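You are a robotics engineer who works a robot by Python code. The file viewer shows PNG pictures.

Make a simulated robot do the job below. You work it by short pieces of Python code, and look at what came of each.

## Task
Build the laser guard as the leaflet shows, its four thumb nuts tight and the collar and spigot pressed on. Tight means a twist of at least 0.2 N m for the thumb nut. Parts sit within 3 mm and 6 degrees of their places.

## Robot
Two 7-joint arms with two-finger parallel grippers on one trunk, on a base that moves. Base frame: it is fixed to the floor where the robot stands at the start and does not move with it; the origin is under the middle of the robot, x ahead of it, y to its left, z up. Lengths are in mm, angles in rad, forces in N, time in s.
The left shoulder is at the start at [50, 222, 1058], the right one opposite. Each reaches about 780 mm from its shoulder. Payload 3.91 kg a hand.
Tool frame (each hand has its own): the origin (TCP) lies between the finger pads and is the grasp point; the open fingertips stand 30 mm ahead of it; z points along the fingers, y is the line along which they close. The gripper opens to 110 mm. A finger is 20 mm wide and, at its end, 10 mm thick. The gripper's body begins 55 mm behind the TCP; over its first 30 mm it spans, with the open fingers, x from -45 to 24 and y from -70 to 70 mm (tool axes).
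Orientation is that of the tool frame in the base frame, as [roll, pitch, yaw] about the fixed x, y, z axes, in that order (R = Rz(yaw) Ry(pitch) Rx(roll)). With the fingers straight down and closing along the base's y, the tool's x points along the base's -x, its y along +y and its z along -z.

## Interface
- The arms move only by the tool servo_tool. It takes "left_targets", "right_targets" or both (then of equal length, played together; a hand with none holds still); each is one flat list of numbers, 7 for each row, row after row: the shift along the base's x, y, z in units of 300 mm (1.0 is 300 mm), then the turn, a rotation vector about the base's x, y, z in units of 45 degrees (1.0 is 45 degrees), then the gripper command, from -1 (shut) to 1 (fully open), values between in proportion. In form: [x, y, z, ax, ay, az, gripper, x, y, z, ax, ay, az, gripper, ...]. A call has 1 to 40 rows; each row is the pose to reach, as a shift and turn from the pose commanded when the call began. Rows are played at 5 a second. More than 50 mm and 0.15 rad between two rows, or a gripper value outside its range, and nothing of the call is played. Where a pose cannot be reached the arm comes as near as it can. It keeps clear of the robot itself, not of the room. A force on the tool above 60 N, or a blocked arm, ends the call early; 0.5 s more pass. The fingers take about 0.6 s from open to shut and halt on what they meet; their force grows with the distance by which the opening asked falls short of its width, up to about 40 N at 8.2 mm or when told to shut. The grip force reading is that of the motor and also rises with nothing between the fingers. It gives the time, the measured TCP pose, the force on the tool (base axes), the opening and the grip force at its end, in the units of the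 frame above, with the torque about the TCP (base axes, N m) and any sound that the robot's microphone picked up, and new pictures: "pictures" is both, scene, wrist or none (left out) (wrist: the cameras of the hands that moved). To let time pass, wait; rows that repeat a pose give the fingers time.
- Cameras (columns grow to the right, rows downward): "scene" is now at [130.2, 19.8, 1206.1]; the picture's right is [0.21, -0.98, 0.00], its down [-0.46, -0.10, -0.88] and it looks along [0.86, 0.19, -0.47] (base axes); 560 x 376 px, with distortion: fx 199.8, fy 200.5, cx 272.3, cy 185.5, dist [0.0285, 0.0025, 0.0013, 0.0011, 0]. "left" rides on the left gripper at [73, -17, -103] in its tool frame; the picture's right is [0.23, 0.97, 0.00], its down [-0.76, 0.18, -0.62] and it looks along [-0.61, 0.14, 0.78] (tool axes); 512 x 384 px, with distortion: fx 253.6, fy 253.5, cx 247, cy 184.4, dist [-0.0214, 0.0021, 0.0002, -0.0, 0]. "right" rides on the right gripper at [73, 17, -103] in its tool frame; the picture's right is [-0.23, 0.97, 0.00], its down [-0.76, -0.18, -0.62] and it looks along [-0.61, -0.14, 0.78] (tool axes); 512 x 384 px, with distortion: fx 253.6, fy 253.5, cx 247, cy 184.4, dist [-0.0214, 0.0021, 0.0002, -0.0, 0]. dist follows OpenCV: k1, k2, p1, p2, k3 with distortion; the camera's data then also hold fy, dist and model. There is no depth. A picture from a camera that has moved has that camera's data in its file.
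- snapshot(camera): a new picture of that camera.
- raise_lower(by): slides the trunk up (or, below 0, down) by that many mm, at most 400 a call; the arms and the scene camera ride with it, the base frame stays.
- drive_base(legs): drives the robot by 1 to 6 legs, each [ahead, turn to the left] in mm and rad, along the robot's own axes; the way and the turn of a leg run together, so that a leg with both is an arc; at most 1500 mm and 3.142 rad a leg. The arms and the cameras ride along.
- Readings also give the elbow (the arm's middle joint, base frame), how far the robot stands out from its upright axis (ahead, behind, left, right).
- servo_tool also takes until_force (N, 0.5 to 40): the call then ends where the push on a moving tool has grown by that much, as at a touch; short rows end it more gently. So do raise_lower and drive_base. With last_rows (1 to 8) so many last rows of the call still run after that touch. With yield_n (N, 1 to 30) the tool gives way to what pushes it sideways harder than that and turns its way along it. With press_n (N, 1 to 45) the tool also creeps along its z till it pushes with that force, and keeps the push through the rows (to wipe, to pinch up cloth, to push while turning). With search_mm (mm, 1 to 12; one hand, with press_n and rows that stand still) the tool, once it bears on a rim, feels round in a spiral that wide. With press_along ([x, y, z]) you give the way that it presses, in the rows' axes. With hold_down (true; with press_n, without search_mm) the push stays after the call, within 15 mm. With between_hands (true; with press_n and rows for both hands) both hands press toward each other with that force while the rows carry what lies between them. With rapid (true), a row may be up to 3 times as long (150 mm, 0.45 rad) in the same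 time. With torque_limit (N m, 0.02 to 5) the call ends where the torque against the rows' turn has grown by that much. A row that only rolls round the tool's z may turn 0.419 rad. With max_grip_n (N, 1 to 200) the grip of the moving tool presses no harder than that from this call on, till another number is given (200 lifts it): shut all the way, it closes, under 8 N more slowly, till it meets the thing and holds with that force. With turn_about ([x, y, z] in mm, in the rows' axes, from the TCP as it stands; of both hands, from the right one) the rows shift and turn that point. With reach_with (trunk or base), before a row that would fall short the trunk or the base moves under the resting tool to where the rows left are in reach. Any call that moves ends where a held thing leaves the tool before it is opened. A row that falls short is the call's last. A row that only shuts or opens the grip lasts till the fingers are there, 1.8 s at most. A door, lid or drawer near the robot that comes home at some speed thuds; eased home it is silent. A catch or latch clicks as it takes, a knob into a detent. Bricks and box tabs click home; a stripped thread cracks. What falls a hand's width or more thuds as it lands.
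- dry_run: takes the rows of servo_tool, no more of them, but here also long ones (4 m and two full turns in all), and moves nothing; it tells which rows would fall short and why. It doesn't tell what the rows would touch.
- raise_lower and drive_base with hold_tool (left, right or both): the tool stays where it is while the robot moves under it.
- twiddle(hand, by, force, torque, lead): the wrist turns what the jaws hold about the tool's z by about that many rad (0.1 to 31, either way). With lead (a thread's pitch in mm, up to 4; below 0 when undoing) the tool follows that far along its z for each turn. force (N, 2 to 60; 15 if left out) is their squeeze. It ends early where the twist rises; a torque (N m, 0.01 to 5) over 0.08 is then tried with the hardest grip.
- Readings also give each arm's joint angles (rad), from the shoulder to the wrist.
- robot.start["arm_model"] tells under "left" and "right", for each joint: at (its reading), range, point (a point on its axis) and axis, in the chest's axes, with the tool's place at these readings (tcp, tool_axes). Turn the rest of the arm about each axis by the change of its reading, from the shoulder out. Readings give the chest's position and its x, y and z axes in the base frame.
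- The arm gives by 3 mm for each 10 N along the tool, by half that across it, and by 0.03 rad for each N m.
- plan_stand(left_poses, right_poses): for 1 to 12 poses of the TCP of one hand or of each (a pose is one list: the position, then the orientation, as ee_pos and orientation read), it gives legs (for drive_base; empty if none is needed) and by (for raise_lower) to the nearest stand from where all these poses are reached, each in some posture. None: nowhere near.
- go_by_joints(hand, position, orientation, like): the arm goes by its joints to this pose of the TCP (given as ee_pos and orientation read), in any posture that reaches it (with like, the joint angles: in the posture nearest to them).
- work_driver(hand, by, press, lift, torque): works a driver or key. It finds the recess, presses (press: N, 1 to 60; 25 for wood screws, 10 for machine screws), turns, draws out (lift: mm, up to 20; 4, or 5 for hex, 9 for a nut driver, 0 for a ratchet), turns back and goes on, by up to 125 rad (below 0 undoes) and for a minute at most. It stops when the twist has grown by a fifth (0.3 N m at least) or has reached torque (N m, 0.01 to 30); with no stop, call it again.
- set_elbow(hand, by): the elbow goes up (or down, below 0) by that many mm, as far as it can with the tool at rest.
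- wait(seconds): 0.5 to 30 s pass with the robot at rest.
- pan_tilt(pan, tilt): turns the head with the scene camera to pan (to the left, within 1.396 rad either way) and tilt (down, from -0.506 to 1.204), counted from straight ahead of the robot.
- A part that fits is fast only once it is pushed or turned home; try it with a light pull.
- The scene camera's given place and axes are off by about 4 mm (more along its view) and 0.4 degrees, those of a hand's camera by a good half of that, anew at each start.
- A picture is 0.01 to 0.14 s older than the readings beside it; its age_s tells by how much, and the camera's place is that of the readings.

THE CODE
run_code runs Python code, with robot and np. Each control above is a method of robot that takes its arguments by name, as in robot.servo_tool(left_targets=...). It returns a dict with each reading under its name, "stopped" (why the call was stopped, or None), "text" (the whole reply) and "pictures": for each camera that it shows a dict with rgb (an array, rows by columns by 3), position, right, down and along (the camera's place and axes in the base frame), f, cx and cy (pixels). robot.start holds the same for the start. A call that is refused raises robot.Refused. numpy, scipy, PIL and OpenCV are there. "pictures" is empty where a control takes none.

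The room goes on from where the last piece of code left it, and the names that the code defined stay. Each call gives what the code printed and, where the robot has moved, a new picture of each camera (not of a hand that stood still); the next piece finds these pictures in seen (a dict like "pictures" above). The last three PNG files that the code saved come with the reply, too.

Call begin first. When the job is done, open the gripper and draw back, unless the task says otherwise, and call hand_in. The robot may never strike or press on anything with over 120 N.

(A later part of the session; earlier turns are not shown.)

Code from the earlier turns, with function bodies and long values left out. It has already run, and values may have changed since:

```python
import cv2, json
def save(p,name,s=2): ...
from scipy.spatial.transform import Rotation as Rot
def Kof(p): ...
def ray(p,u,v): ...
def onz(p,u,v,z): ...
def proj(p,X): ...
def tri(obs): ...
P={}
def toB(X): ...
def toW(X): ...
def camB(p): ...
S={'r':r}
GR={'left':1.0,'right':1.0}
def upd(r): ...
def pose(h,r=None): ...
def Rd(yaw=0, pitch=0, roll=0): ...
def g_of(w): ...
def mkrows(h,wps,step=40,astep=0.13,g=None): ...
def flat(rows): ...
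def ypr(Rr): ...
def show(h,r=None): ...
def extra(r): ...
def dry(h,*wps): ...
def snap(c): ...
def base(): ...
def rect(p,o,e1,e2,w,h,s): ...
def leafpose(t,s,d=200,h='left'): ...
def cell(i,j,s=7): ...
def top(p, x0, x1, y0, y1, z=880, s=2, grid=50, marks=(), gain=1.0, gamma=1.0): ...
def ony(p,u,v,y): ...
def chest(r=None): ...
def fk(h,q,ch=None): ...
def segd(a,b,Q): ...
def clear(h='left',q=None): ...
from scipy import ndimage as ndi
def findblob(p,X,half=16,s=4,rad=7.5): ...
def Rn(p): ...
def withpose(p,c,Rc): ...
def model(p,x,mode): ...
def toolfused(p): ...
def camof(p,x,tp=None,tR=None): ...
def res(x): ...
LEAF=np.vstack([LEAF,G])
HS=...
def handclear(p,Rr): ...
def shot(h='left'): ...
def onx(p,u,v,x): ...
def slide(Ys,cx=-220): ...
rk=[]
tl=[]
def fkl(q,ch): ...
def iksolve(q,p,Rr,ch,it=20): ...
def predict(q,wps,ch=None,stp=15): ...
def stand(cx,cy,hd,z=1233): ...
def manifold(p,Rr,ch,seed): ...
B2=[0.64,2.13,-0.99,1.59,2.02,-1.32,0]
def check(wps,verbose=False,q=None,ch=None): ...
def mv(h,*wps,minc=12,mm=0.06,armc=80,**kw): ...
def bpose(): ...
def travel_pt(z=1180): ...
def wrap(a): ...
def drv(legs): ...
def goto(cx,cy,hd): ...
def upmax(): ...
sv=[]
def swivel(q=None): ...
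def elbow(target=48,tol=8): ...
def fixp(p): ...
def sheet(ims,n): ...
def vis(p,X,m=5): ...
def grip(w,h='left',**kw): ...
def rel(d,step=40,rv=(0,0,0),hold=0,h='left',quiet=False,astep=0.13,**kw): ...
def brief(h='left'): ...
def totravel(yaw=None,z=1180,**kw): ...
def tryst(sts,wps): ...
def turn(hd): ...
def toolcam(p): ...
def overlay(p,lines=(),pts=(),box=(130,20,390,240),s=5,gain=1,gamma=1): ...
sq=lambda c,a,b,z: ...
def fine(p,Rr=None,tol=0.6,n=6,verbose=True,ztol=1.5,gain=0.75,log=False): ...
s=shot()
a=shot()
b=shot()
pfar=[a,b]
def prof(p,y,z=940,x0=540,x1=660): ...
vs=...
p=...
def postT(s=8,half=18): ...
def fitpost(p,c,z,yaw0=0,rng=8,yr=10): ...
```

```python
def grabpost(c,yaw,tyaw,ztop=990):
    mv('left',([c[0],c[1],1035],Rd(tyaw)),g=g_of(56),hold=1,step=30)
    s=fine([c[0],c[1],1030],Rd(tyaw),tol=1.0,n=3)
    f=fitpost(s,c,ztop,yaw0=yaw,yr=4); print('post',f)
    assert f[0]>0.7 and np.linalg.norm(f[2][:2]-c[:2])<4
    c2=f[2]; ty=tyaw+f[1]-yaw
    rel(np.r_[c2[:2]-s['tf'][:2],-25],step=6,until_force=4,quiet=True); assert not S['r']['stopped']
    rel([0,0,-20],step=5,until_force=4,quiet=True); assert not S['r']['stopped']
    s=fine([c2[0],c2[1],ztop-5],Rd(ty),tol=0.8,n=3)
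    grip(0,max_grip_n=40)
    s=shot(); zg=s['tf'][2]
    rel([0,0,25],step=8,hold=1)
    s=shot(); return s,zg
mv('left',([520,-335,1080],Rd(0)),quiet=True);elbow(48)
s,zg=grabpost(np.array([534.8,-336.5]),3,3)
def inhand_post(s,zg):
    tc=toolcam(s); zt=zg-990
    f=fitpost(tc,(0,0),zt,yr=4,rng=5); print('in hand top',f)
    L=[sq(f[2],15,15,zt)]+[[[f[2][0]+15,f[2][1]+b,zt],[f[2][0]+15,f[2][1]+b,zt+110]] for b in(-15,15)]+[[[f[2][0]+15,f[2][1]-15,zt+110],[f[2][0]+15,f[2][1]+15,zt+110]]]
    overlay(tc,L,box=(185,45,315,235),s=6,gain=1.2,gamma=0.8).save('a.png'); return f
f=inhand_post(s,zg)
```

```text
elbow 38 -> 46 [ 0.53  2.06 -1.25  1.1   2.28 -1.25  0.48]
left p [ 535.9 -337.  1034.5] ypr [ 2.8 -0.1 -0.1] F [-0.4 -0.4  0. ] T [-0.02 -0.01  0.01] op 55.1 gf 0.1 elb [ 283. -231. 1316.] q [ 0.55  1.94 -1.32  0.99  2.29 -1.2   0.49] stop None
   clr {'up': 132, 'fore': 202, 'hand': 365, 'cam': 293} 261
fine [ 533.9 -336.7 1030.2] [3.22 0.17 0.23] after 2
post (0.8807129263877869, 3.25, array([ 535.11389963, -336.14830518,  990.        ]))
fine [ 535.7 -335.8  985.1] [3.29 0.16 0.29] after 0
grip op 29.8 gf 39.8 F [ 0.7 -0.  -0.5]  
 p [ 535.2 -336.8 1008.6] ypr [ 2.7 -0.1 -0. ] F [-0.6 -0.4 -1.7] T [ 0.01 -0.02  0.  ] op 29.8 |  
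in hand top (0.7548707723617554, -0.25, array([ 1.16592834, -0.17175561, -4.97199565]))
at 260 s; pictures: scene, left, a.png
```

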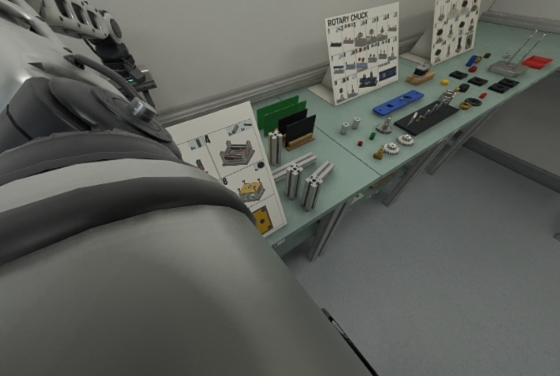

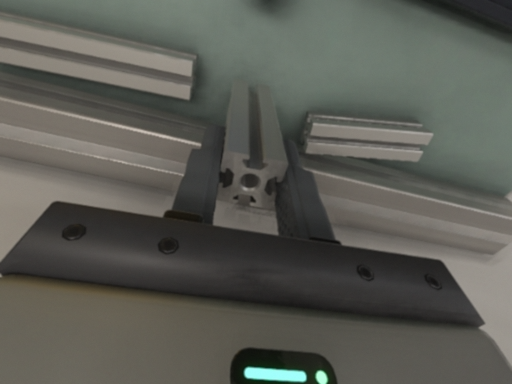

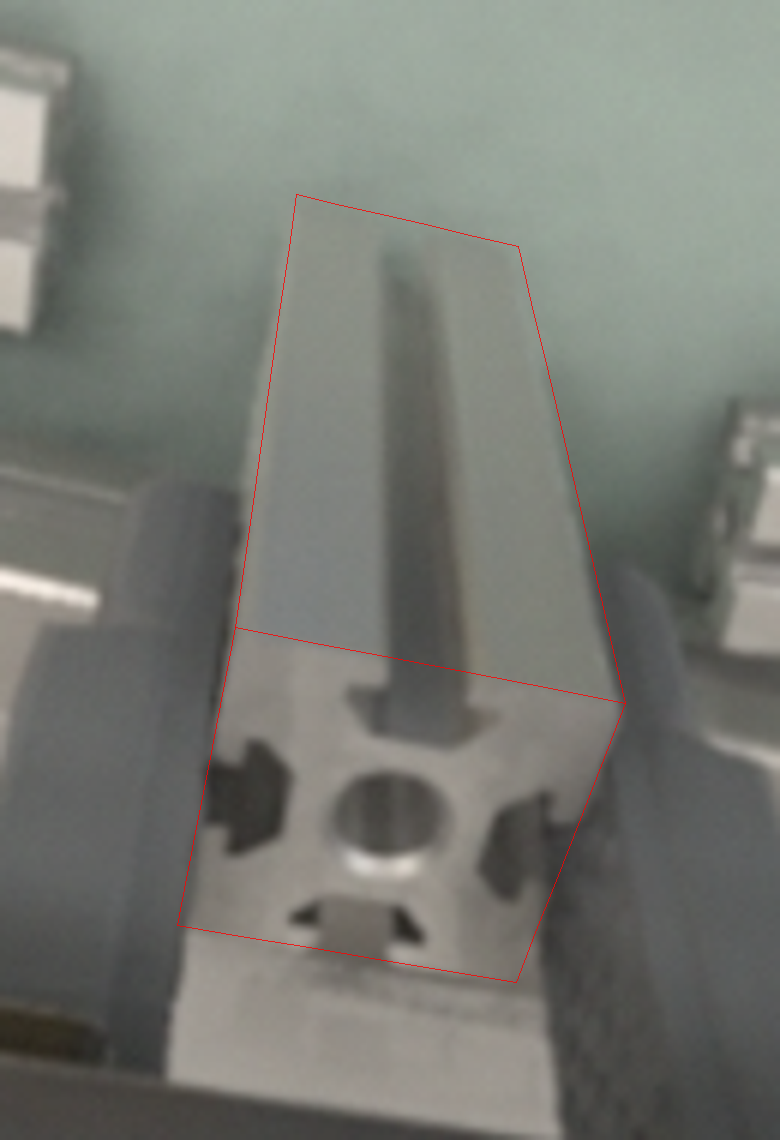

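```python
ST={'FL':np.array([266.3,-79.3]),'FR':np.array([266.5,-279.7]),'BL':np.array([406.6,-79.0]),'BR':np.array([406.9,-279.6])}
ZS=1017.3
mv('left',([535,-336,1140],None),quiet=True)
mv('left',([400,-279.5,1170],Rd(0.2)),hold=2);elbow(48)
s=shot()
def studview(s,k,fn='a.png'):
    x,y=ST[k]; im=top(s,round(x)-15,round(x)+15,round(y)-15,round(y)+15,z=ZS,s=16,grid=5,marks=[(x,y)]); 
    if fn: im.save(fn)
    return im
studview(s,'BR')
```

```text
Traceback (most recent call last):
  File "code50", line 5, in <module>
    mv('left',([400,-279.5,1170],Rd(0.2)),hold=2);elbow(48)
    ~~^^^^^^^^^^^^^^^^^^^^^^^^^^^^^^^^^^^^^^^^^^^
  File "code32", line 19, in mv
    d=check(wps); assert d['margin']>mm and d['err']<2 and min(d['up'],d['fore'])>armc,d
                         ^^^^^^^^^^^^^^^^^^^^^^^^^^^^^^^^^^^^^^^^^^^^^^^^^^^^^^^^^^^^^
AssertionError: {'margin': -0.02, 'joint': 2, 'err': np.float64(0.0), 'up': 157, 'fore': 237, 'q': [0.71, 2.59, -1.28, 1.71, 2.27, -1.29, 0.61], 'elb': [162.0, -131.0, 1429.0]}
at 261 s; pictures: scene, left
```

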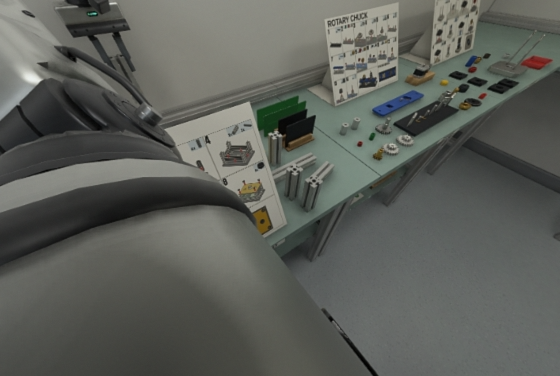

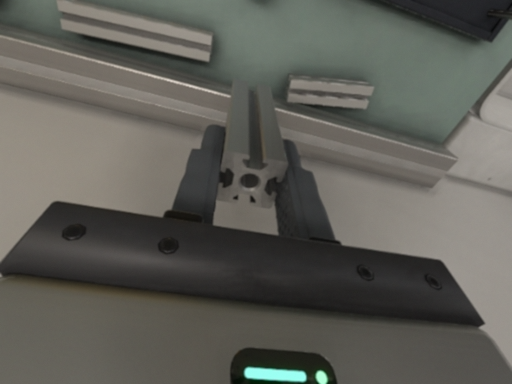

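```python
totravel(-15)
goto(-255,-88,-70);upmax()
def studview(s,k,fn='a.png'):
    x,y=ST[k]; im=top(s,round(x)-15,round(x)+15,round(y)-15,round(y)+15,z=ZS,s=16,grid=5,marks=[(x,y)]); 
    if fn: im.save(fn)
    return im
mv('left',([425,-279.5,1160],Rd(0.2)),hold=2);elbow(48)
s=shot();studview(s,'BR')
```

```text
elbow 56 -> 43 [-0.07  2.28 -0.42  1.37  2.4  -1.33  0.79]
base [-252.7  -88.     0. ] -70.26 chest z 1238.4 [-481.0, 2.0] [394.0, 293.0, 634.0, 526.0]
left p [ 423.  -279.  1158.9] ypr [ 0.1  0.1 -0.1] F [-0.1 -0.9 -1.5] T [ 0.02 -0.   -0.02] op 29.8 gf 40.1 elb [ 226.  -79. 1399.] q [-0.44  2.26 -0.1   1.17  2.4  -1.34  0.85] stop None
   clr {'up': 184, 'fore': 258, 'hand': 255, 'cam': 214} 180
at 270 s; pictures: scene, right, left, a.png
```

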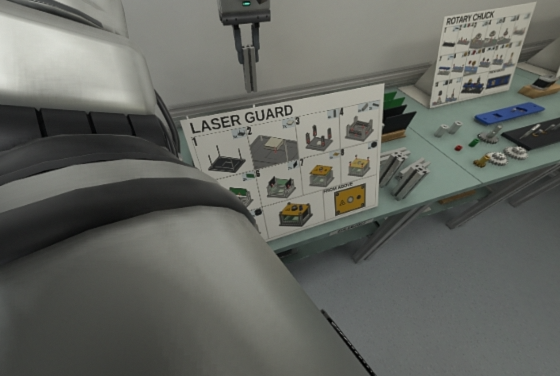

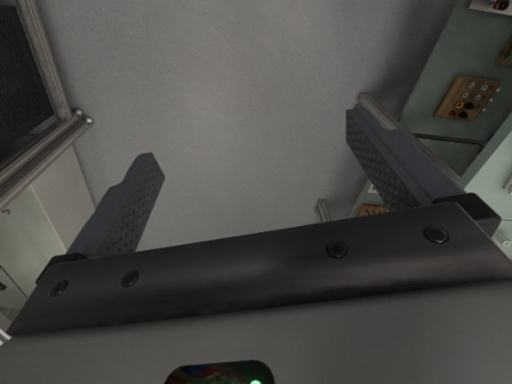

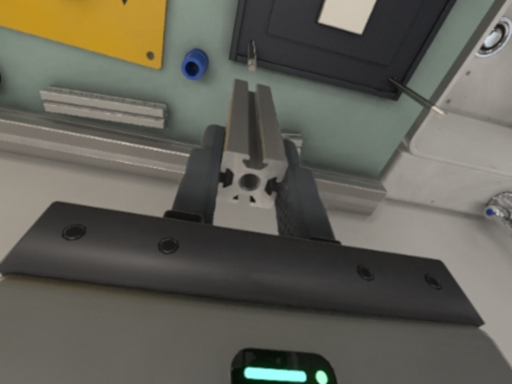

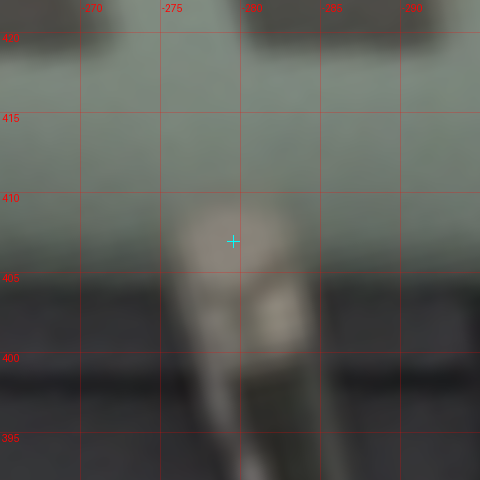

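```python
def over(k,off,tyaw,z):
    Rr=Rd(tyaw); return np.r_[ST[k]-(Rr@np.r_[off,0])[:2],z],Rr
tp,Rr=over('BR',np.array([1.0,-0.4]),0.2,1127)
mv('left',(tp+[0,0,3],Rr),step=15,quiet=True)
s=fine(tp,Rr,tol=0.6)
r=rel([0,0,-22],step=1.5,until_force=5)
if not r['stopped']:
    r=rel([0,0,-85],step=4,until_force=8)
```

```text
fine [ 408.5 -279.1 1126.6] [ 0.38 -0.18  0.21] after 1
 p [ 408.6 -278.9 1103.7] ypr [ 0.4 -0.2  0.3] F [-0.7 -0.1 -2.1] T [ 0.   -0.01  0.04] op 29.8 |  
 p [ 408.2 -278.1 1020. ] ypr [ 0.4 -0.2  0.1] F [-0.7 -2.2 -0.6] T [-0.05  0.02 -0.04] op 29.8 |
at 280 s; pictures: scene, left
```

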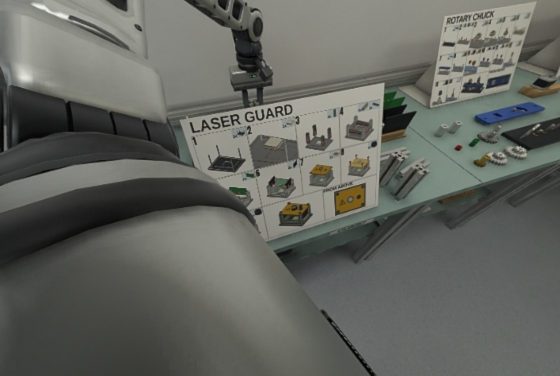

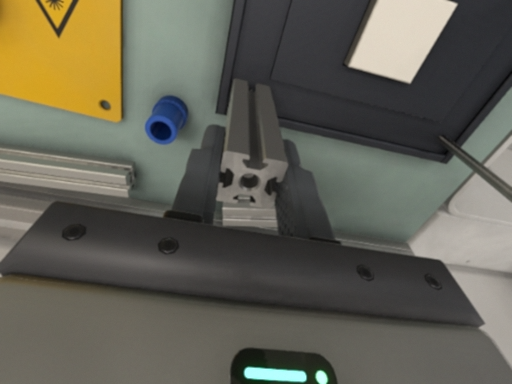

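```python
r=rel([0,-0.5,-35],step=1.5,until_force=6)
s=shot();print(s['tf'],'bottom z',s['tf'][2]-105)
overlay(s,[],box=(170,40,340,235),s=6,gain=1.3,gamma=0.7).save('a.png')
```

```text
p [ 407.9 -279.7 1000. ] ypr [ 0.4 -0.1  0.3] F [ 0.7 -0.1  0.4] T [0.01 0.   0.01] op 29.8 | stopped in row 17 (left hand): the force on the tool changed by as much as was asked; the commanded pose now lies on the row's line, as far along as the tool got 
[ 407.68721691 -279.33760186  999.86088123] bottom z 894.860881229089
at 284 s; pictures: scene, left, a.png
```

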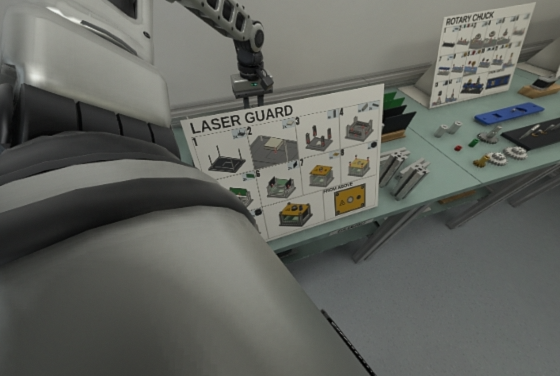

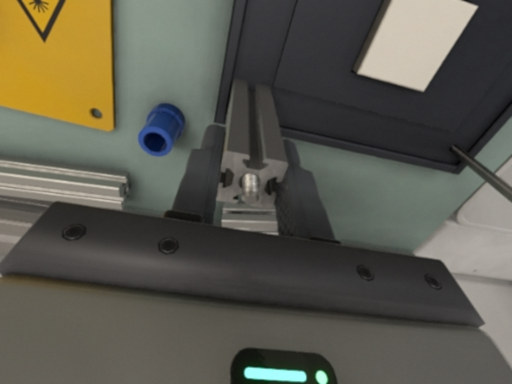

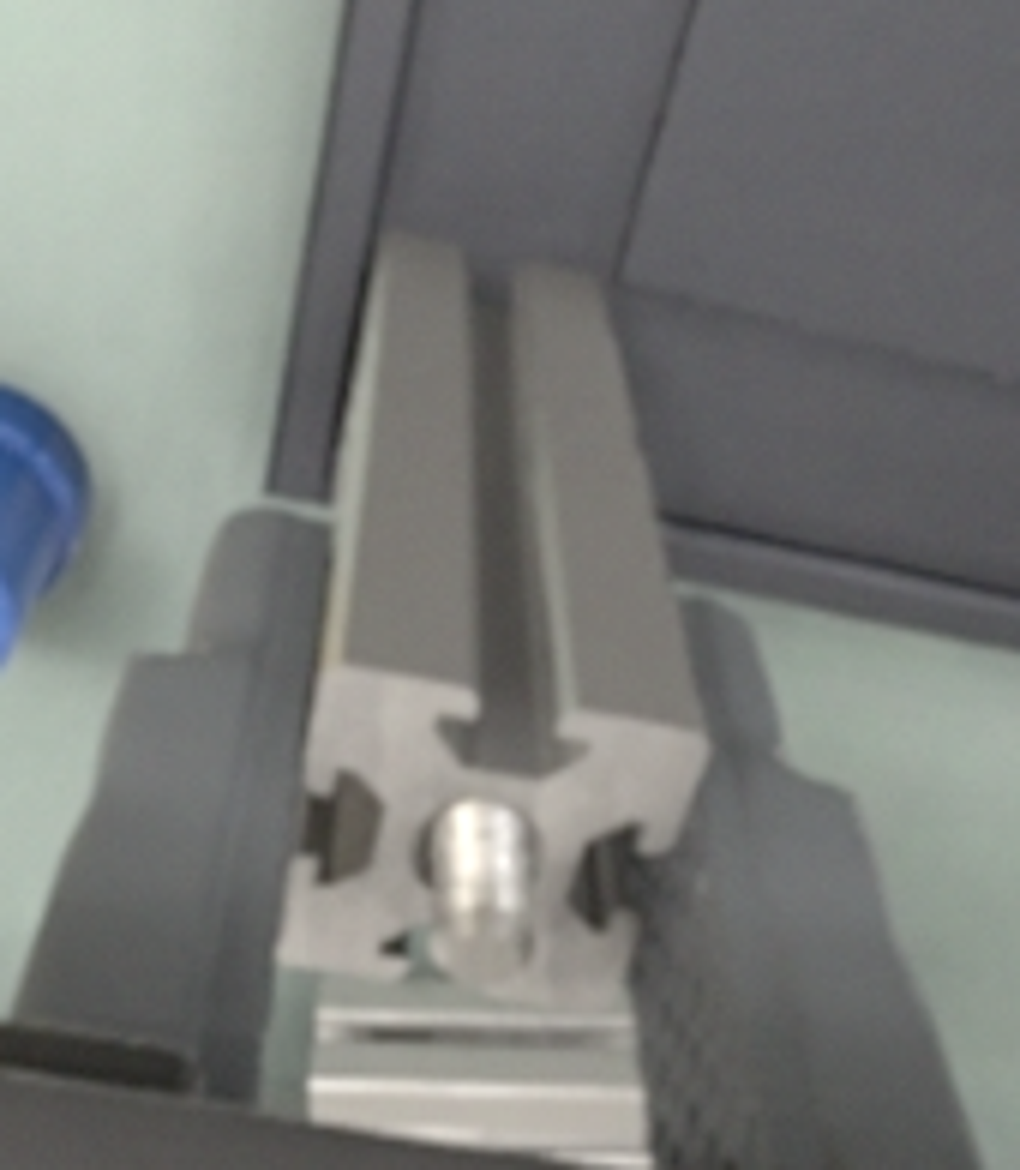

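```python
grip(50)
rel([0,0,70],step=15)
mv('left',([407,-180,1070],Rd(0)),quiet=True);grip(0,max_grip_n=10)
def probe(x,y,z0,yaw=0):
    mv('left',([x,y,z0+5],Rd(yaw)),step=25,quiet=True); fine([x,y,z0],Rd(yaw),tol=1,n=2,verbose=False)
    r=rel([0,0,-20],step=1,until_force=3,quiet=True); s=shot(); print('probe',s['tf'].round(1),'surface z',round(s['tf'][2]-30,1),bool(r['stopped'])); rel([0,0,15],quiet=True)
probe(407,-175,937)
probe(379,-175,940)
mv('left',([380,-175,1100],None),quiet=True)
```

```text
grip op 50.2 gf 0.1 F [ 0.7 -0.   0. ]  
 p [ 409.2 -279.8 1070.9] ypr [ 0.4 -0.1  0.3] F [-0.1 -0.5  0.4] T [ 0.01  0.01 -0.01] op 50.2 |  
grip op 0.0 gf 11.0 F [-0.2 -0.1  0.4]  
probe [ 408.4 -174.5  924.8] surface z 894.8 True
probe [ 377.  -174.9  929.6] surface z 899.6 True
at 303 s; pictures: scene, left
```

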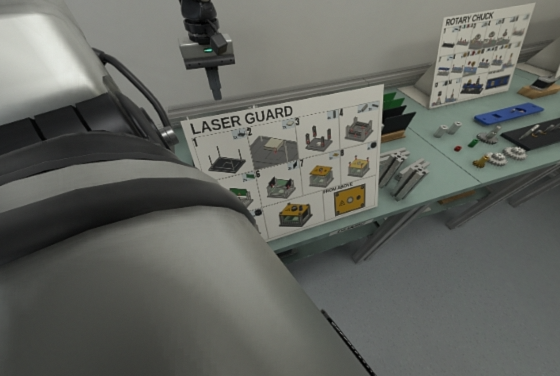

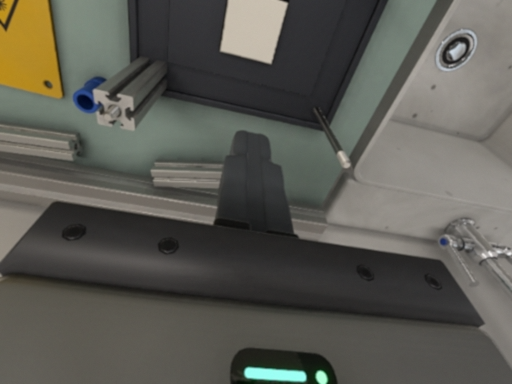

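```python
s3=P['s3']
NP=[onz(s3,*uv,990) for uv in[(349.3,176),(349.3,225),(365.5,250)]]
print(np.round(NP))
print('long rail',onz(s3,321,215,910).round(),onz(s3,388,215,910).round(),'short',onz(s3,368,247,910).round(),onz(s3,405,238,910).round())
def bestm(tg,Rr,ch):
    ms=[m for m in manifold(tg,Rr,ch,B2) if m[2][1]>np.pi/2]
    if not ms: return (-9,0)
    b=max(ms,key=lambda m:min(m[0]/0.25,(m[1]-50)/45)); return round(float(b[0]),2),round(b[1])
for st in [(-255,-250,-90),(-255,-350,-90),(-300,-300,-90),(-300,-400,-90),(-255,-250,-100),(-280,-350,-100)]:
    ch=stand(*st,1237)
    print(st,[bestm([p[0],p[1],z],Rd(-90),ch) for p in NP for z in(985,1130)],[bestm(p,Rd(-90),ch) for p in([170,-630,935],[90,-660,935])])
```

```text
[[ 233. -618.  990.]
 [  94. -582.  990.]
 [  41. -599.  990.]]
long rail [ 169. -552.  910.] [ 170. -724.  910.] short [  83. -645.  910.] [ 107. -739.  910.]
(-255, -250, -90) [(-9, 0), (0.58, 157), (-9, 0), (0.39, 128), (-9, 0), (0.38, 172)] [(-9, 0), (-9, 0)]
(-255, -350, -90) [(0.36, 113), (0.5, 146), (0.04, 73), (0.07, 68), (-9, 0), (0.03, 160)] [(0.27, 95), (-9, 0)]
(-300, -300, -90) [(0.34, 107), (0.55, 177), (0.29, 98), (0.31, 141), (-9, 0), (0.26, 107)] [(0.23, 89), (-9, 0)]
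(-300, -400, -90) [(0.35, 111), (0.43, 150), (0.02, 58), (0.05, 65), (-0.07, 150), (-0.04, 44)] [(0.28, 100), (0.27, 103)]
(-255, -250, -100) [(0.33, 110), (0.53, 153), (0.26, 99), (0.28, 108), (0.24, 97), (0.26, 153)] [(0.25, 91), (-9, 0)]
(-280, -350, -100) [(0.34, 110), (0.36, 131), (0.03, 94), (0.05, 70), (-0.05, 150), (-0.02, 47)] [(0.3, 102), (0.29, 105)]
at 303 s; pictures: none, as the robot has not moved
```

```python
def swv(q,ch):
    pts=fkl(q,ch)[2]; s,e,w=pts[1],pts[3],pts[5]
    a=(w-s)/np.linalg.norm(w-s); v=(e-s)-a*((e-s)@a); up=np.array([0,0,1.])-a*a[2]; up/=np.linalg.norm(up); lf=np.cross(up,a)
    return np.degrees(np.arctan2(v@lf,v@up))
def table(tg,Rr,ch):
    ms=[(swv(m[2],ch),m[0],m[1],m[2]) for m in manifold(tg,Rr,ch,B2) if m[2][1]>np.pi/2]
    out=[]
    for sw in(30,40,50,60,70,80):
        if not ms: break
        m=min(ms,key=lambda m:abs(m[0]-sw))
        out.append('%d:%.2f/%d'%(m[0],m[1],m[2]))
    print(np.round(tg),' '.join(out), 'q7',ms[0][3][6].round(1) if ms else '')
for st in[(-255,-250,-100),(-300,-280,-100),(-330,-270,-95)]:
    print(st)
    for p in NP:
        for z in(985,1130): table([p[0],p[1],z],Rd(-90),stand(*st,1237))
```

```text
(-255, -250, -100)
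[ 233. -618.  985.] 31:0.41/108 39:0.48/105 50:0.59/101 59:0.67/96 69:0.73/91 80:0.67/84 q7 0.1
[ 233. -618. 1130.] 30:0.10/208 38:0.19/206 47:0.28/197 61:0.43/175 70:0.52/158 80:0.43/136 q7 0.1
[  94. -582.  985.] 29:0.24/100 38:0.26/96 51:0.26/86 61:0.26/77 63:0.26/74 82:0.26/52 q7 0.7
[  94. -582. 1130.] 8:-0.35/199 8:-0.35/199 71:0.28/163 71:0.28/163 71:0.28/163 79:0.28/143 q7 0.6
[  41. -599.  985.] 31:0.20/144 40:0.24/134 50:0.24/121 60:0.24/105 70:0.24/88 80:0.24/67 q7 0.9
[  41. -599. 1130.] 76:0.26/152 76:0.26/152 76:0.26/152 76:0.26/152 76:0.26/152 81:0.26/139 q7 0.8
(-300, -280, -100)
[ 233. -618.  985.] 30:0.43/105 40:0.51/100 50:0.58/94 59:0.63/88 69:0.66/81 79:0.65/73 q7 -0.1
[ 233. -618. 1130.] 31:0.14/207 40:0.21/205 49:0.29/201 58:0.37/196 70:0.47/174 79:0.44/149 q7 -0.1
[  94. -582.  985.] 31:0.26/101 39:0.26/97 50:0.26/90 53:0.26/88 69:0.26/74 80:0.26/63 q7 0.5
[  94. -582. 1130.] 28:-0.11/199 36:-0.02/199 36:-0.02/199 67:0.29/192 72:0.29/182 79:0.29/157 q7 0.3
[  41. -599.  985.] 31:0.20/145 40:0.20/137 49:0.20/127 59:0.20/113 62:0.20/108 85:0.20/62 q7 0.7
[  41. -599. 1130.] 1:-0.47/229 70:0.22/186 70:0.22/186 70:0.22/186 70:0.22/186 78:0.22/161 q7 0.6
(-330, -270, -95)
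[ 233. -618.  985.] 29:0.45/99 41:0.57/93 49:0.65/89 59:0.74/82 69:0.78/75 79:0.66/67 q7 -0.1
[ 233. -618. 1130.] 28:0.19/205 38:0.27/203 52:0.41/197 61:0.51/190 71:0.52/174 79:0.43/152 q7 -0.1
[  94. -582.  985.] 28:0.28/102 40:0.41/97 48:0.41/92 58:0.41/85 72:0.41/75 79:0.41/69 q7 0.4
[  94. -582. 1130.] 30:-0.02/199 38:0.09/199 42:0.14/199 72:0.43/185 72:0.43/185 80:0.43/159 q7 0.3
[  41. -599.  985.] 30:0.24/147 39:0.34/140 48:0.34/130 61:0.34/114 70:0.34/101 84:0.34/70 q7 0.6
[  41. -599. 1130.] 3:-0.39/229 3:-0.39/229 77:0.36/171 77:0.36/171 77:0.36/171 81:0.36/156 q7 0.5
at 303 s; pictures: none, as the robot has not moved
```

```python
CARRY=[]
def handclear(p,Rr):
    return min(np.linalg.norm(LEAF-(p+Rr@np.array(c)),axis=1).min()-r_ for c,r_ in HS+CARRY)
def travel_pt(z=1190):
    c,hd=bpose(); return np.r_[c+325*np.array([np.cos(hd),np.sin(hd)])+610*np.array([-np.sin(hd),np.cos(hd)]),z]
def drv(legs):
    c,hd=bpose(); p,Rr=pose('left'); pts=fkl(S['r']['left_joint angles'],chest())[2]; c0=np.r_[c,0];h0=hd; mn=999
    for a,b in legs:
        n=int(max(abs(a)/20,abs(b)/0.03,1))
        for i in range(n):
            hd+=b/n; c=c+a/n*np.array([np.cos(hd),np.sin(hd)]); Rz=Rot.from_euler('z',hd-h0).as_matrix(); f=lambda X:Rz@(X-c0)+np.r_[c,0]
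            mn=min(mn,handclear(f(p),Rz@Rr),segd(f(pts[1]),f(pts[3]),LEAF)-65,segd(f(pts[3]),f(pts[5]),LEAF)-60)
    assert mn>20,mn
    r=upd(robot.drive_base(legs=[[float(a),float(b)] for a,b in legs]))
    if r['stopped'] or extra(r): print('DRIVE',r['stopped'],extra(r))
    assert not r['stopped']
def goto(cx,cy,hd):
    c,h0=bpose(); d=np.array([cx,cy])-c; L=np.linalg.norm(d)
    if L>12:
        a=np.arctan2(d[1],d[0])
        if abs(wrap(a+np.pi/2))>np.pi/2: a=wrap(a+np.pi);L=-L
        assert -118<np.degrees(a)<-55,np.degrees(a)
        if abs(wrap(a-h0))>0.01: drv([[0,wrap(a-h0)]])
        c,h0=bpose()
        if abs(wrap(a-h0)*L)>6: drv([[0,wrap(a-h0)]])
        drv([[L,0]])
    c,h0=bpose()
    if abs(wrap(np.radians(hd)-h0))>0.02: drv([[0,wrap(np.radians(hd)-h0)]])
    upmax();base()
def totravel(yaw=None,z=1190,sw=52,**kw):
    Rr=None if yaw is None else Rd(yaw)
    p=pose('left')[0]
    mv('left',([p[0],p[1],max(p[2],z-60)],None),(travel_pt(z),Rr),quiet=True,**kw); elbow(sw,6)
GR['left']=g_of(60)
totravel(-30,max_grip_n=40)
goto(-330,-270,-95)
elbow(60)
mv('left',([190,-640,1100],Rd(0)),hold=2);a=shot()
elbow(62)
mv('left',([110,-660,1100],Rd(-60)),hold=2);b=shot()
sheet([p['rgb'][:240] for p in(a,b)],1).resize((1280,1200)).save('a.png')
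```

```text
base [-325.3 -264.7    0. ] -95.07 chest z 1240.9 [-483.0, 0.0] [381.0, 293.0, 668.0, 527.0]
left p [ 192.2 -639.1 1101. ] ypr [ 0.  -0.1  0.1] F [0.4 0.3 0.8] T [ 0.01 -0.03  0.02] op 60.2 gf 0.1 elb [ 121. -392. 1416.] q [-0.11  2.26 -0.5   1.62  2.34 -1.06  1.35] stop None
   clr {'up': 245, 'fore': 184, 'hand': 126, 'cam': 160} 48
elbow 39 -> 60 [ 0.11  2.02 -0.42  1.62  2.03 -1.28  1.52]
left p [ 109.4 -660.5 1099.2] ypr [-60.    0.2   0.1] F [ 0.1  0.1 -0.6] T [0.01 0.01 0.02] op 60.2 gf 0.2 elb [ 169. -383. 1340.] q [-0.03  1.91 -0.1   1.8   1.88 -1.38  0.8 ] stop None
   clr {'up': 180, 'fore': 167, 'hand': 146, 'cam': 151} 94
at 317 s; pictures: scene, right, left, a.png
```

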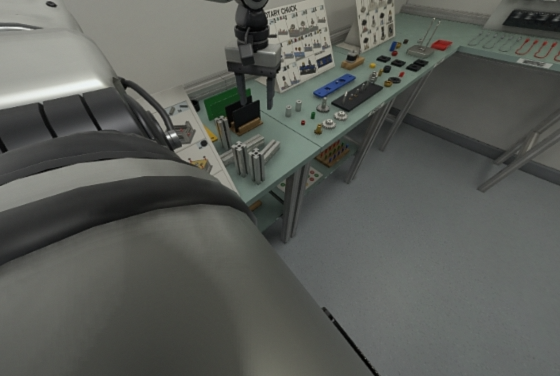

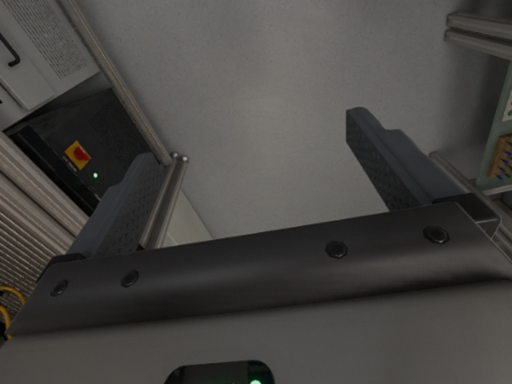

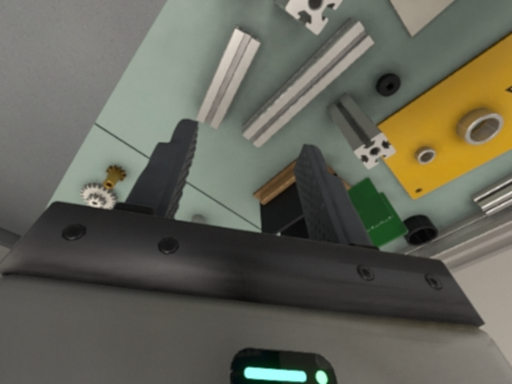

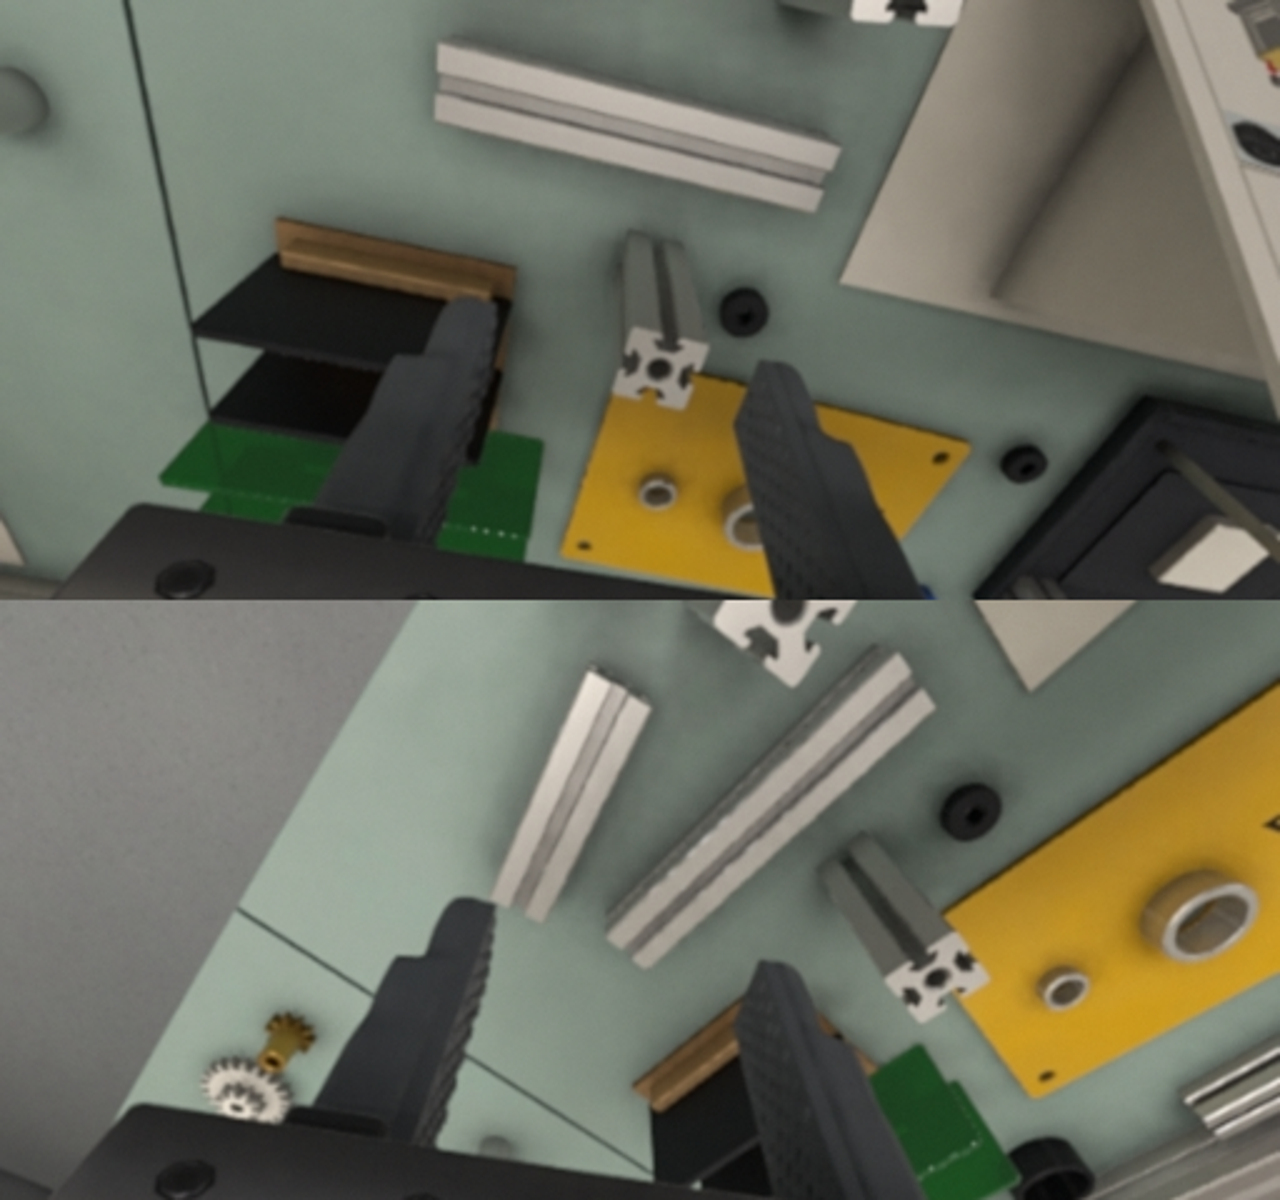

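```python
near=[a,b]
fs=[fitpost(p,(233,-618),990.3) for p in near];print(fs)
c=fs[0][2][:2];yw=fs[0][1]
mv('left',([c[0],c[1],1080],Rd(yw)));elbow(50)
s,zg=grabpost(c,yw,yw)
f=inhand_post(s,zg);show('left');print(clear())
```

```text
[(0.8977363705635071, -2.25, array([ 234.6100797 , -615.22774079,  990.3       ])), (0.8310486674308777, -2.25, array([ 234.79624778, -614.73466957,  990.3       ]))]
left p [ 232.6 -615.2 1080.3] ypr [-2.3 -0.1 -0.5] F [-0.2  0.3 -0.2] T [0.03 0.   0.01] op 60.2 gf 0.0 elb [ 163. -349. 1356.] q [ 0.23  2.01 -0.63  1.56  2.04 -1.23  1.34] stop None
   clr {'up': 195, 'fore': 154, 'hand': 116, 'cam': 117} 53
left p [ 234.  -616.4 1034.7] ypr [-2.3  0.2 -0.1] F [ 0.2 -0.4 -0.4] T [-0.06 -0.01  0.04] op 56.0 gf 0.0 elb [ 172. -357. 1336.] q [ 0.19  1.93 -0.67  1.56  1.97 -1.14  1.36] stop None
   clr {'up': 178, 'fore': 120, 'hand': 117, 'cam': 111} 59
fine [ 234.8 -615.6 1031.2] [-2.29 -0.31  0.27] after 1
post (0.902762770652771, -2.5, array([ 233.95858735, -614.86564512,  990.        ]))
fine [ 233.9 -615.2  984.7] [-2.35  0.1  -0.05] after 1
grip op 29.8 gf 40.5 F [0.4 0.9 0.2]  
 p [ 233.3 -614.7 1009.4] ypr [-2.4  0.1 -0. ] F [-0.8  0.6 -1. ] T [-0.    0.01 -0.01] op 29.8 |  
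in hand top (0.8052468299865723, -0.25, array([-0.1673923 , -0.16593786, -5.28664761]))
left p [ 233.3 -614.7 1009.4] ypr [-2.4  0.1 -0. ] F [-0.8  0.6 -1. ] T [-0.    0.01 -0.01] op 29.8 gf 40.0 elb [ 172. -362. 1324.] q [ 0.18  1.89 -0.69  1.56  1.93 -1.1   1.38] stop None
{'up': 168, 'fore': 101, 'hand': 115, 'cam': 110}
at 326 s; pictures: scene, left, a.png
```

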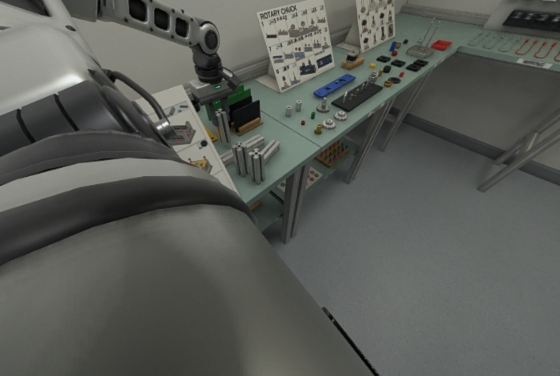

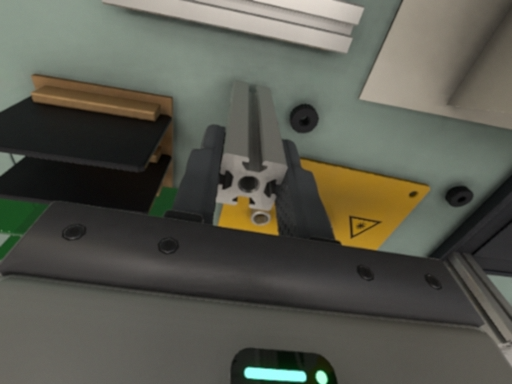

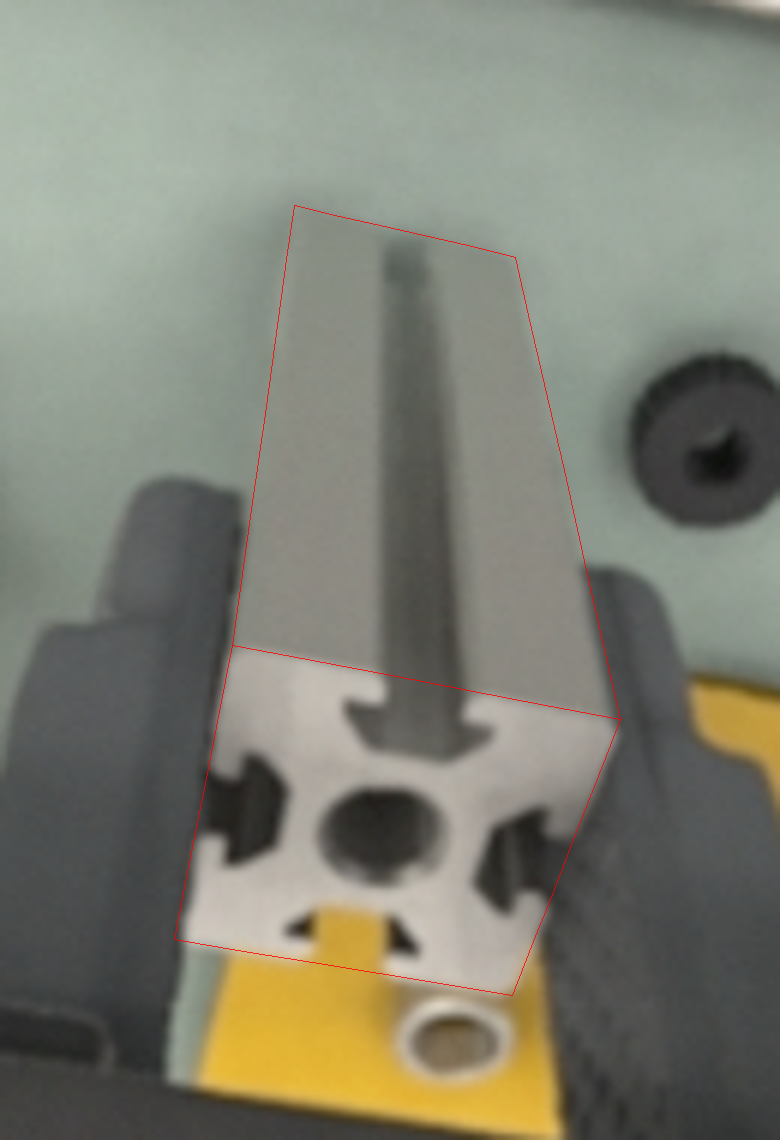

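```python
POSTC=[((0,0,z),22) for z in(30,60,90)]
CARRY[:]=POSTC; off=f[2][:2]+[0,-0.2]
mv('left',([240,-620,1080],None),quiet=True);elbow(58)
totravel(-90)
goto(-255,-88,-65)
mv('left',([340,-270,1170],Rd(-150)),quiet=True);elbow(55)
mv('left',([255,-279.7,1160],Rd(-179.8)),hold=2);elbow(55)
s=shot();studview(s,'FR')
```

```text
elbow 77 -> 54 [-0.02  2.17 -0.34  1.26  2.25 -1.45 -0.36]
base [-254.7  -86.9    0. ] -64.01 chest z 1240.5 [-483.0, 0.0] [381.0, 293.0, 672.0, 526.0]
left p [ 252.5 -279.5 1157.9] ypr [-1.797e+02  1.000e-01 -2.000e-01] F [ 0.1  0.6 -1.9] T [ 0.01  0.   -0.01] op 29.8 gf 39.8 elb [ 214.    3. 1400.] q [-0.33  2.18  0.3   1.81  2.11 -1.36 -1.64] stop None
   clr {'up': 203, 'fore': 217, 'hand': 84, 'cam': 193} 63
at 342 s; pictures: scene, right, left, a.png
```

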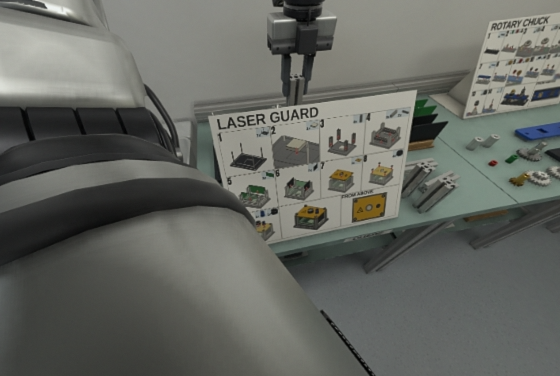

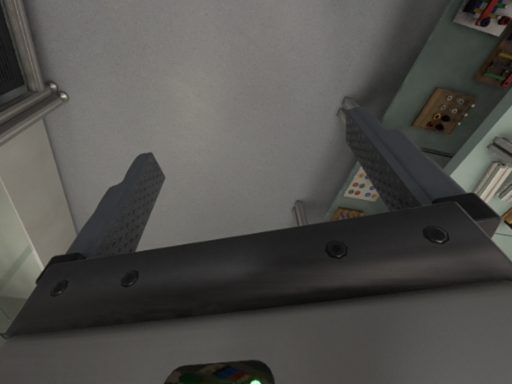

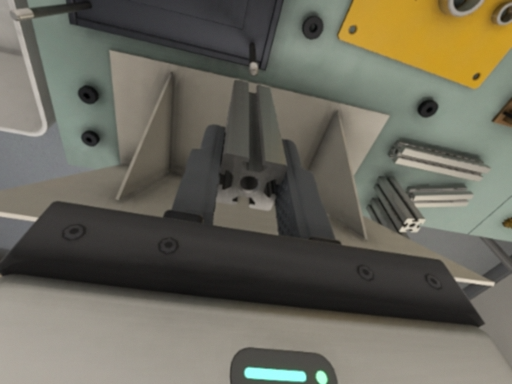

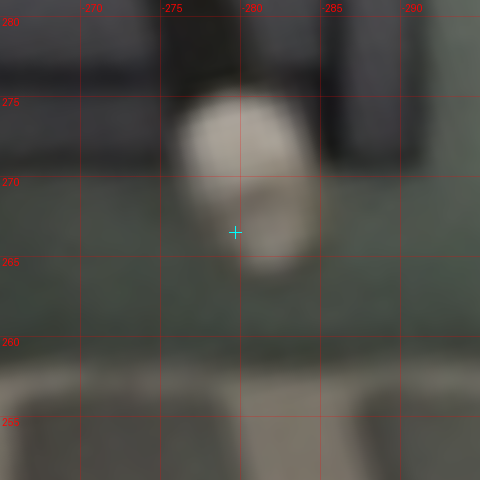

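```python
ims=[]
for d in [(-5,0,-15),(0,8,-5),(0,-14,0)]:
    rel(d,hold=2,quiet=True); s=shot(); ims.append(studview(s,'FR',None)); print(s['tf'].round(1),(s['tp']-s['tf']).round(1),ypr(s['Rf']).round(2),ypr(s['tR']).round(2))
sheet(ims,3).save('a.png')
```

```text
[ 247.6 -278.2 1143.5] [ 0.8  1.4 -0.8] [-179.57    0.26   -0.19] [-179.61    0.23   -0.21]
[ 248.9 -271.4 1138.4] [-0.4  0.4  0.3] [-179.58    0.21   -0.19] [-1.7961e+02  1.1000e-01 -2.1000e-01]
[ 248.7 -284.7 1138.9] [0.2 1.3 0.1] [-1.796e+02  2.900e-01 -1.000e-01] [-1.7961e+02  2.3000e-01 -1.5000e-01]
at 345 s; pictures: scene, left, a.png
```

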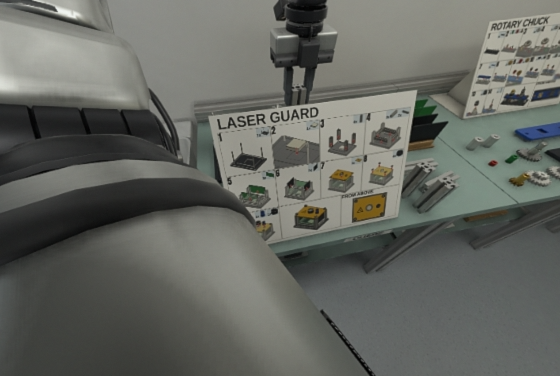

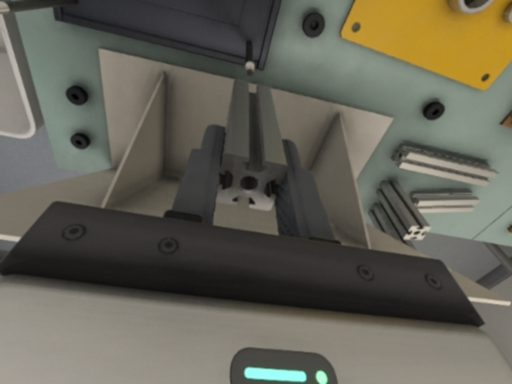

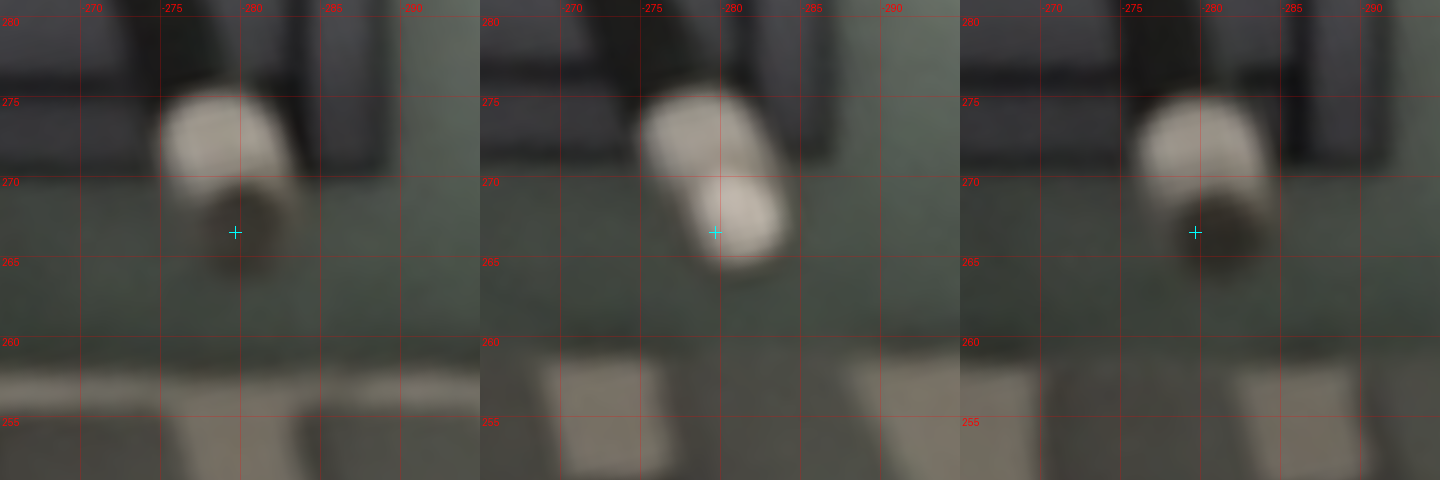

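```python
def putpost(k,off,tyaw,zb=105):
    tp,Rr=over(k,off,tyaw,ZS+zb+5)
    mv('left',(tp+[0,0,4],Rr),step=15,quiet=True)
    d=check([(tp-[0,0,130],Rr)]); print(d); assert d['margin']>0.06 and min(d['up'],d['fore'])>80
    s=fine(tp,Rr,tol=0.6)
    r=rel([0,0,-22],step=1.5,until_force=5)
    if r['stopped']: return False
    r=rel([0,0,-90],step=4,until_force=8)
    if r['stopped']: return False
    r=rel([0,0,-30],step=1.5,until_force=6)
    s=shot();print('seat',s['tf'].round(1),'bottom z',round(s['tf'][2]-zb,1),ypr(s['Rf']).round(1),clear())
    return abs(s['tf'][2]-zb-895)<1.8
ST['FR']=np.array([266.7,-280.7])
ok=putpost('FR',off,-179.8,110+zg-990)
print(ok)
```

```text
{'margin': 0.4, 'joint': 1, 'err': np.float64(0.0), 'up': 171, 'fore': 104, 'q': [-0.75, 2.15, 0.26, 1.81, 1.9, -0.95, -1.59], 'elb': [243.0, -43.0, 1349.0]}
fine [ 266.4 -281.1 1128.2] [-1.7999e+02 -2.4000e-01 -4.0000e-02] after 3
 p [ 267.2 -279.8 1105.9] ypr [-179.6   -0.2    0.3] F [ 0.3  0.6 -1.4] T [ 0.07 -0.05  0.  ] op 29.8 |  
 p [ 267.2 -278.6 1015.2] ypr [-179.6   -0.2    0.4] F [-0.3  0.3 -0.7] T [ 0.06 -0.01  0.04] op 29.8 |  
 p [ 265.3 -278.1  999.2] ypr [-1.796e+02 -1.000e-01  3.000e-01] F [ 0.5  0.2 -1.7] T [ 0.08  0.03 -0.02] op 29.8 | stopped in row 14 (left hand): the force on the tool changed by as much as was asked; the commanded pose now lies on the row's line, as far along as the tool got 
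seat [ 265.8 -279.2  999.5] bottom z 894.8 [-1.796e+02 -1.000e-01  2.000e-01] {'up': 172, 'fore': 105, 'hand': 96, 'cam': 175}
True
at 359 s; pictures: scene, left
```

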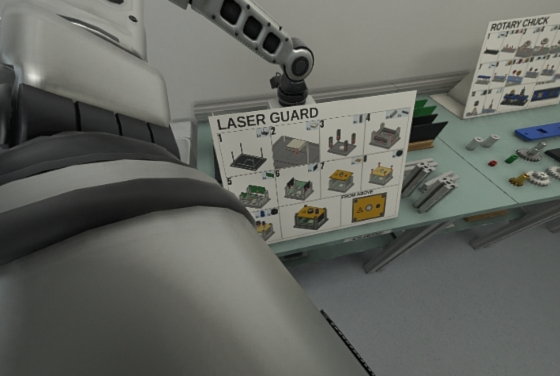

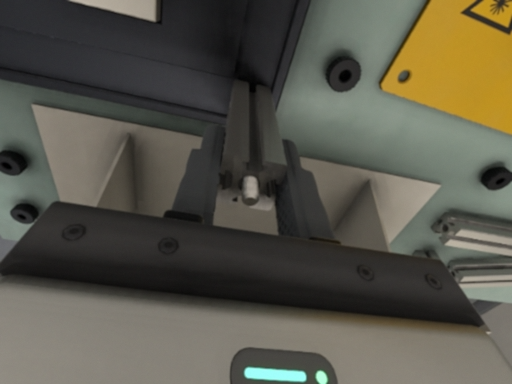

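```python
def release(w=50,up=70):
    grip(w); CARRY[:]=[]; rel([0,0,up],step=15,quiet=True)
release()
elbow(58)
mv('left',([300,-280,1140],None),quiet=True)
totravel(-60)
goto(-330,-270,-95)
elbow(62)
mv('left',([150,-680,1120],Rd(-30)),quiet=True);elbow(62)
mv('left',([35,-625,1075],Rd(0)),hold=2);a=shot()
fs=[fitpost(a,c,990.3,yr=20) for c in[(41,-599),(94,-582)]];print(fs)
top(a,0,200,-750,-520,z=990,s=5,grid=20).save('a.png')
```

```text
grip op 50.0 gf 0.1 F [-0.1  0.7  0.4]  
elbow 59 -> 50 [-0.05  2.19 -0.36  1.25  2.3  -1.43 -0.41]
base [-333.8 -264.4    0. ] -94.9 chest z 1240.3 [-483.0, 0.0] [381.0, 293.0, 671.0, 527.0]
elbow 51 -> 62 [ 0.02  2.08 -0.26  1.25  2.12 -1.53 -0.33]
elbow 45 -> 62 [-0.14  2.03 -0.1   1.58  2.04 -1.34  1.1 ]
left p [  33.2 -626.7 1072.6] ypr [ 0.2 -0.2 -0. ] F [-0.5 -0.5  0.6] T [-0.02  0.01  0.  ] op 50.0 gf 0.2 elb [ 130. -391. 1397.] q [-0.09  2.15 -0.2   2.09  1.99 -1.06  2.04] stop None
   clr {'up': 230, 'fore': 191, 'hand': 135, 'cam': 231} 74
[(0.8525577783584595, 3.5, array([  42.01186925, -596.43343971,  990.3       ])), (0.5688191652297974, 8.25, array([  95.95538734, -581.54807286,  990.3       ]))]
at 380 s; pictures: scene, right, left, a.png
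```

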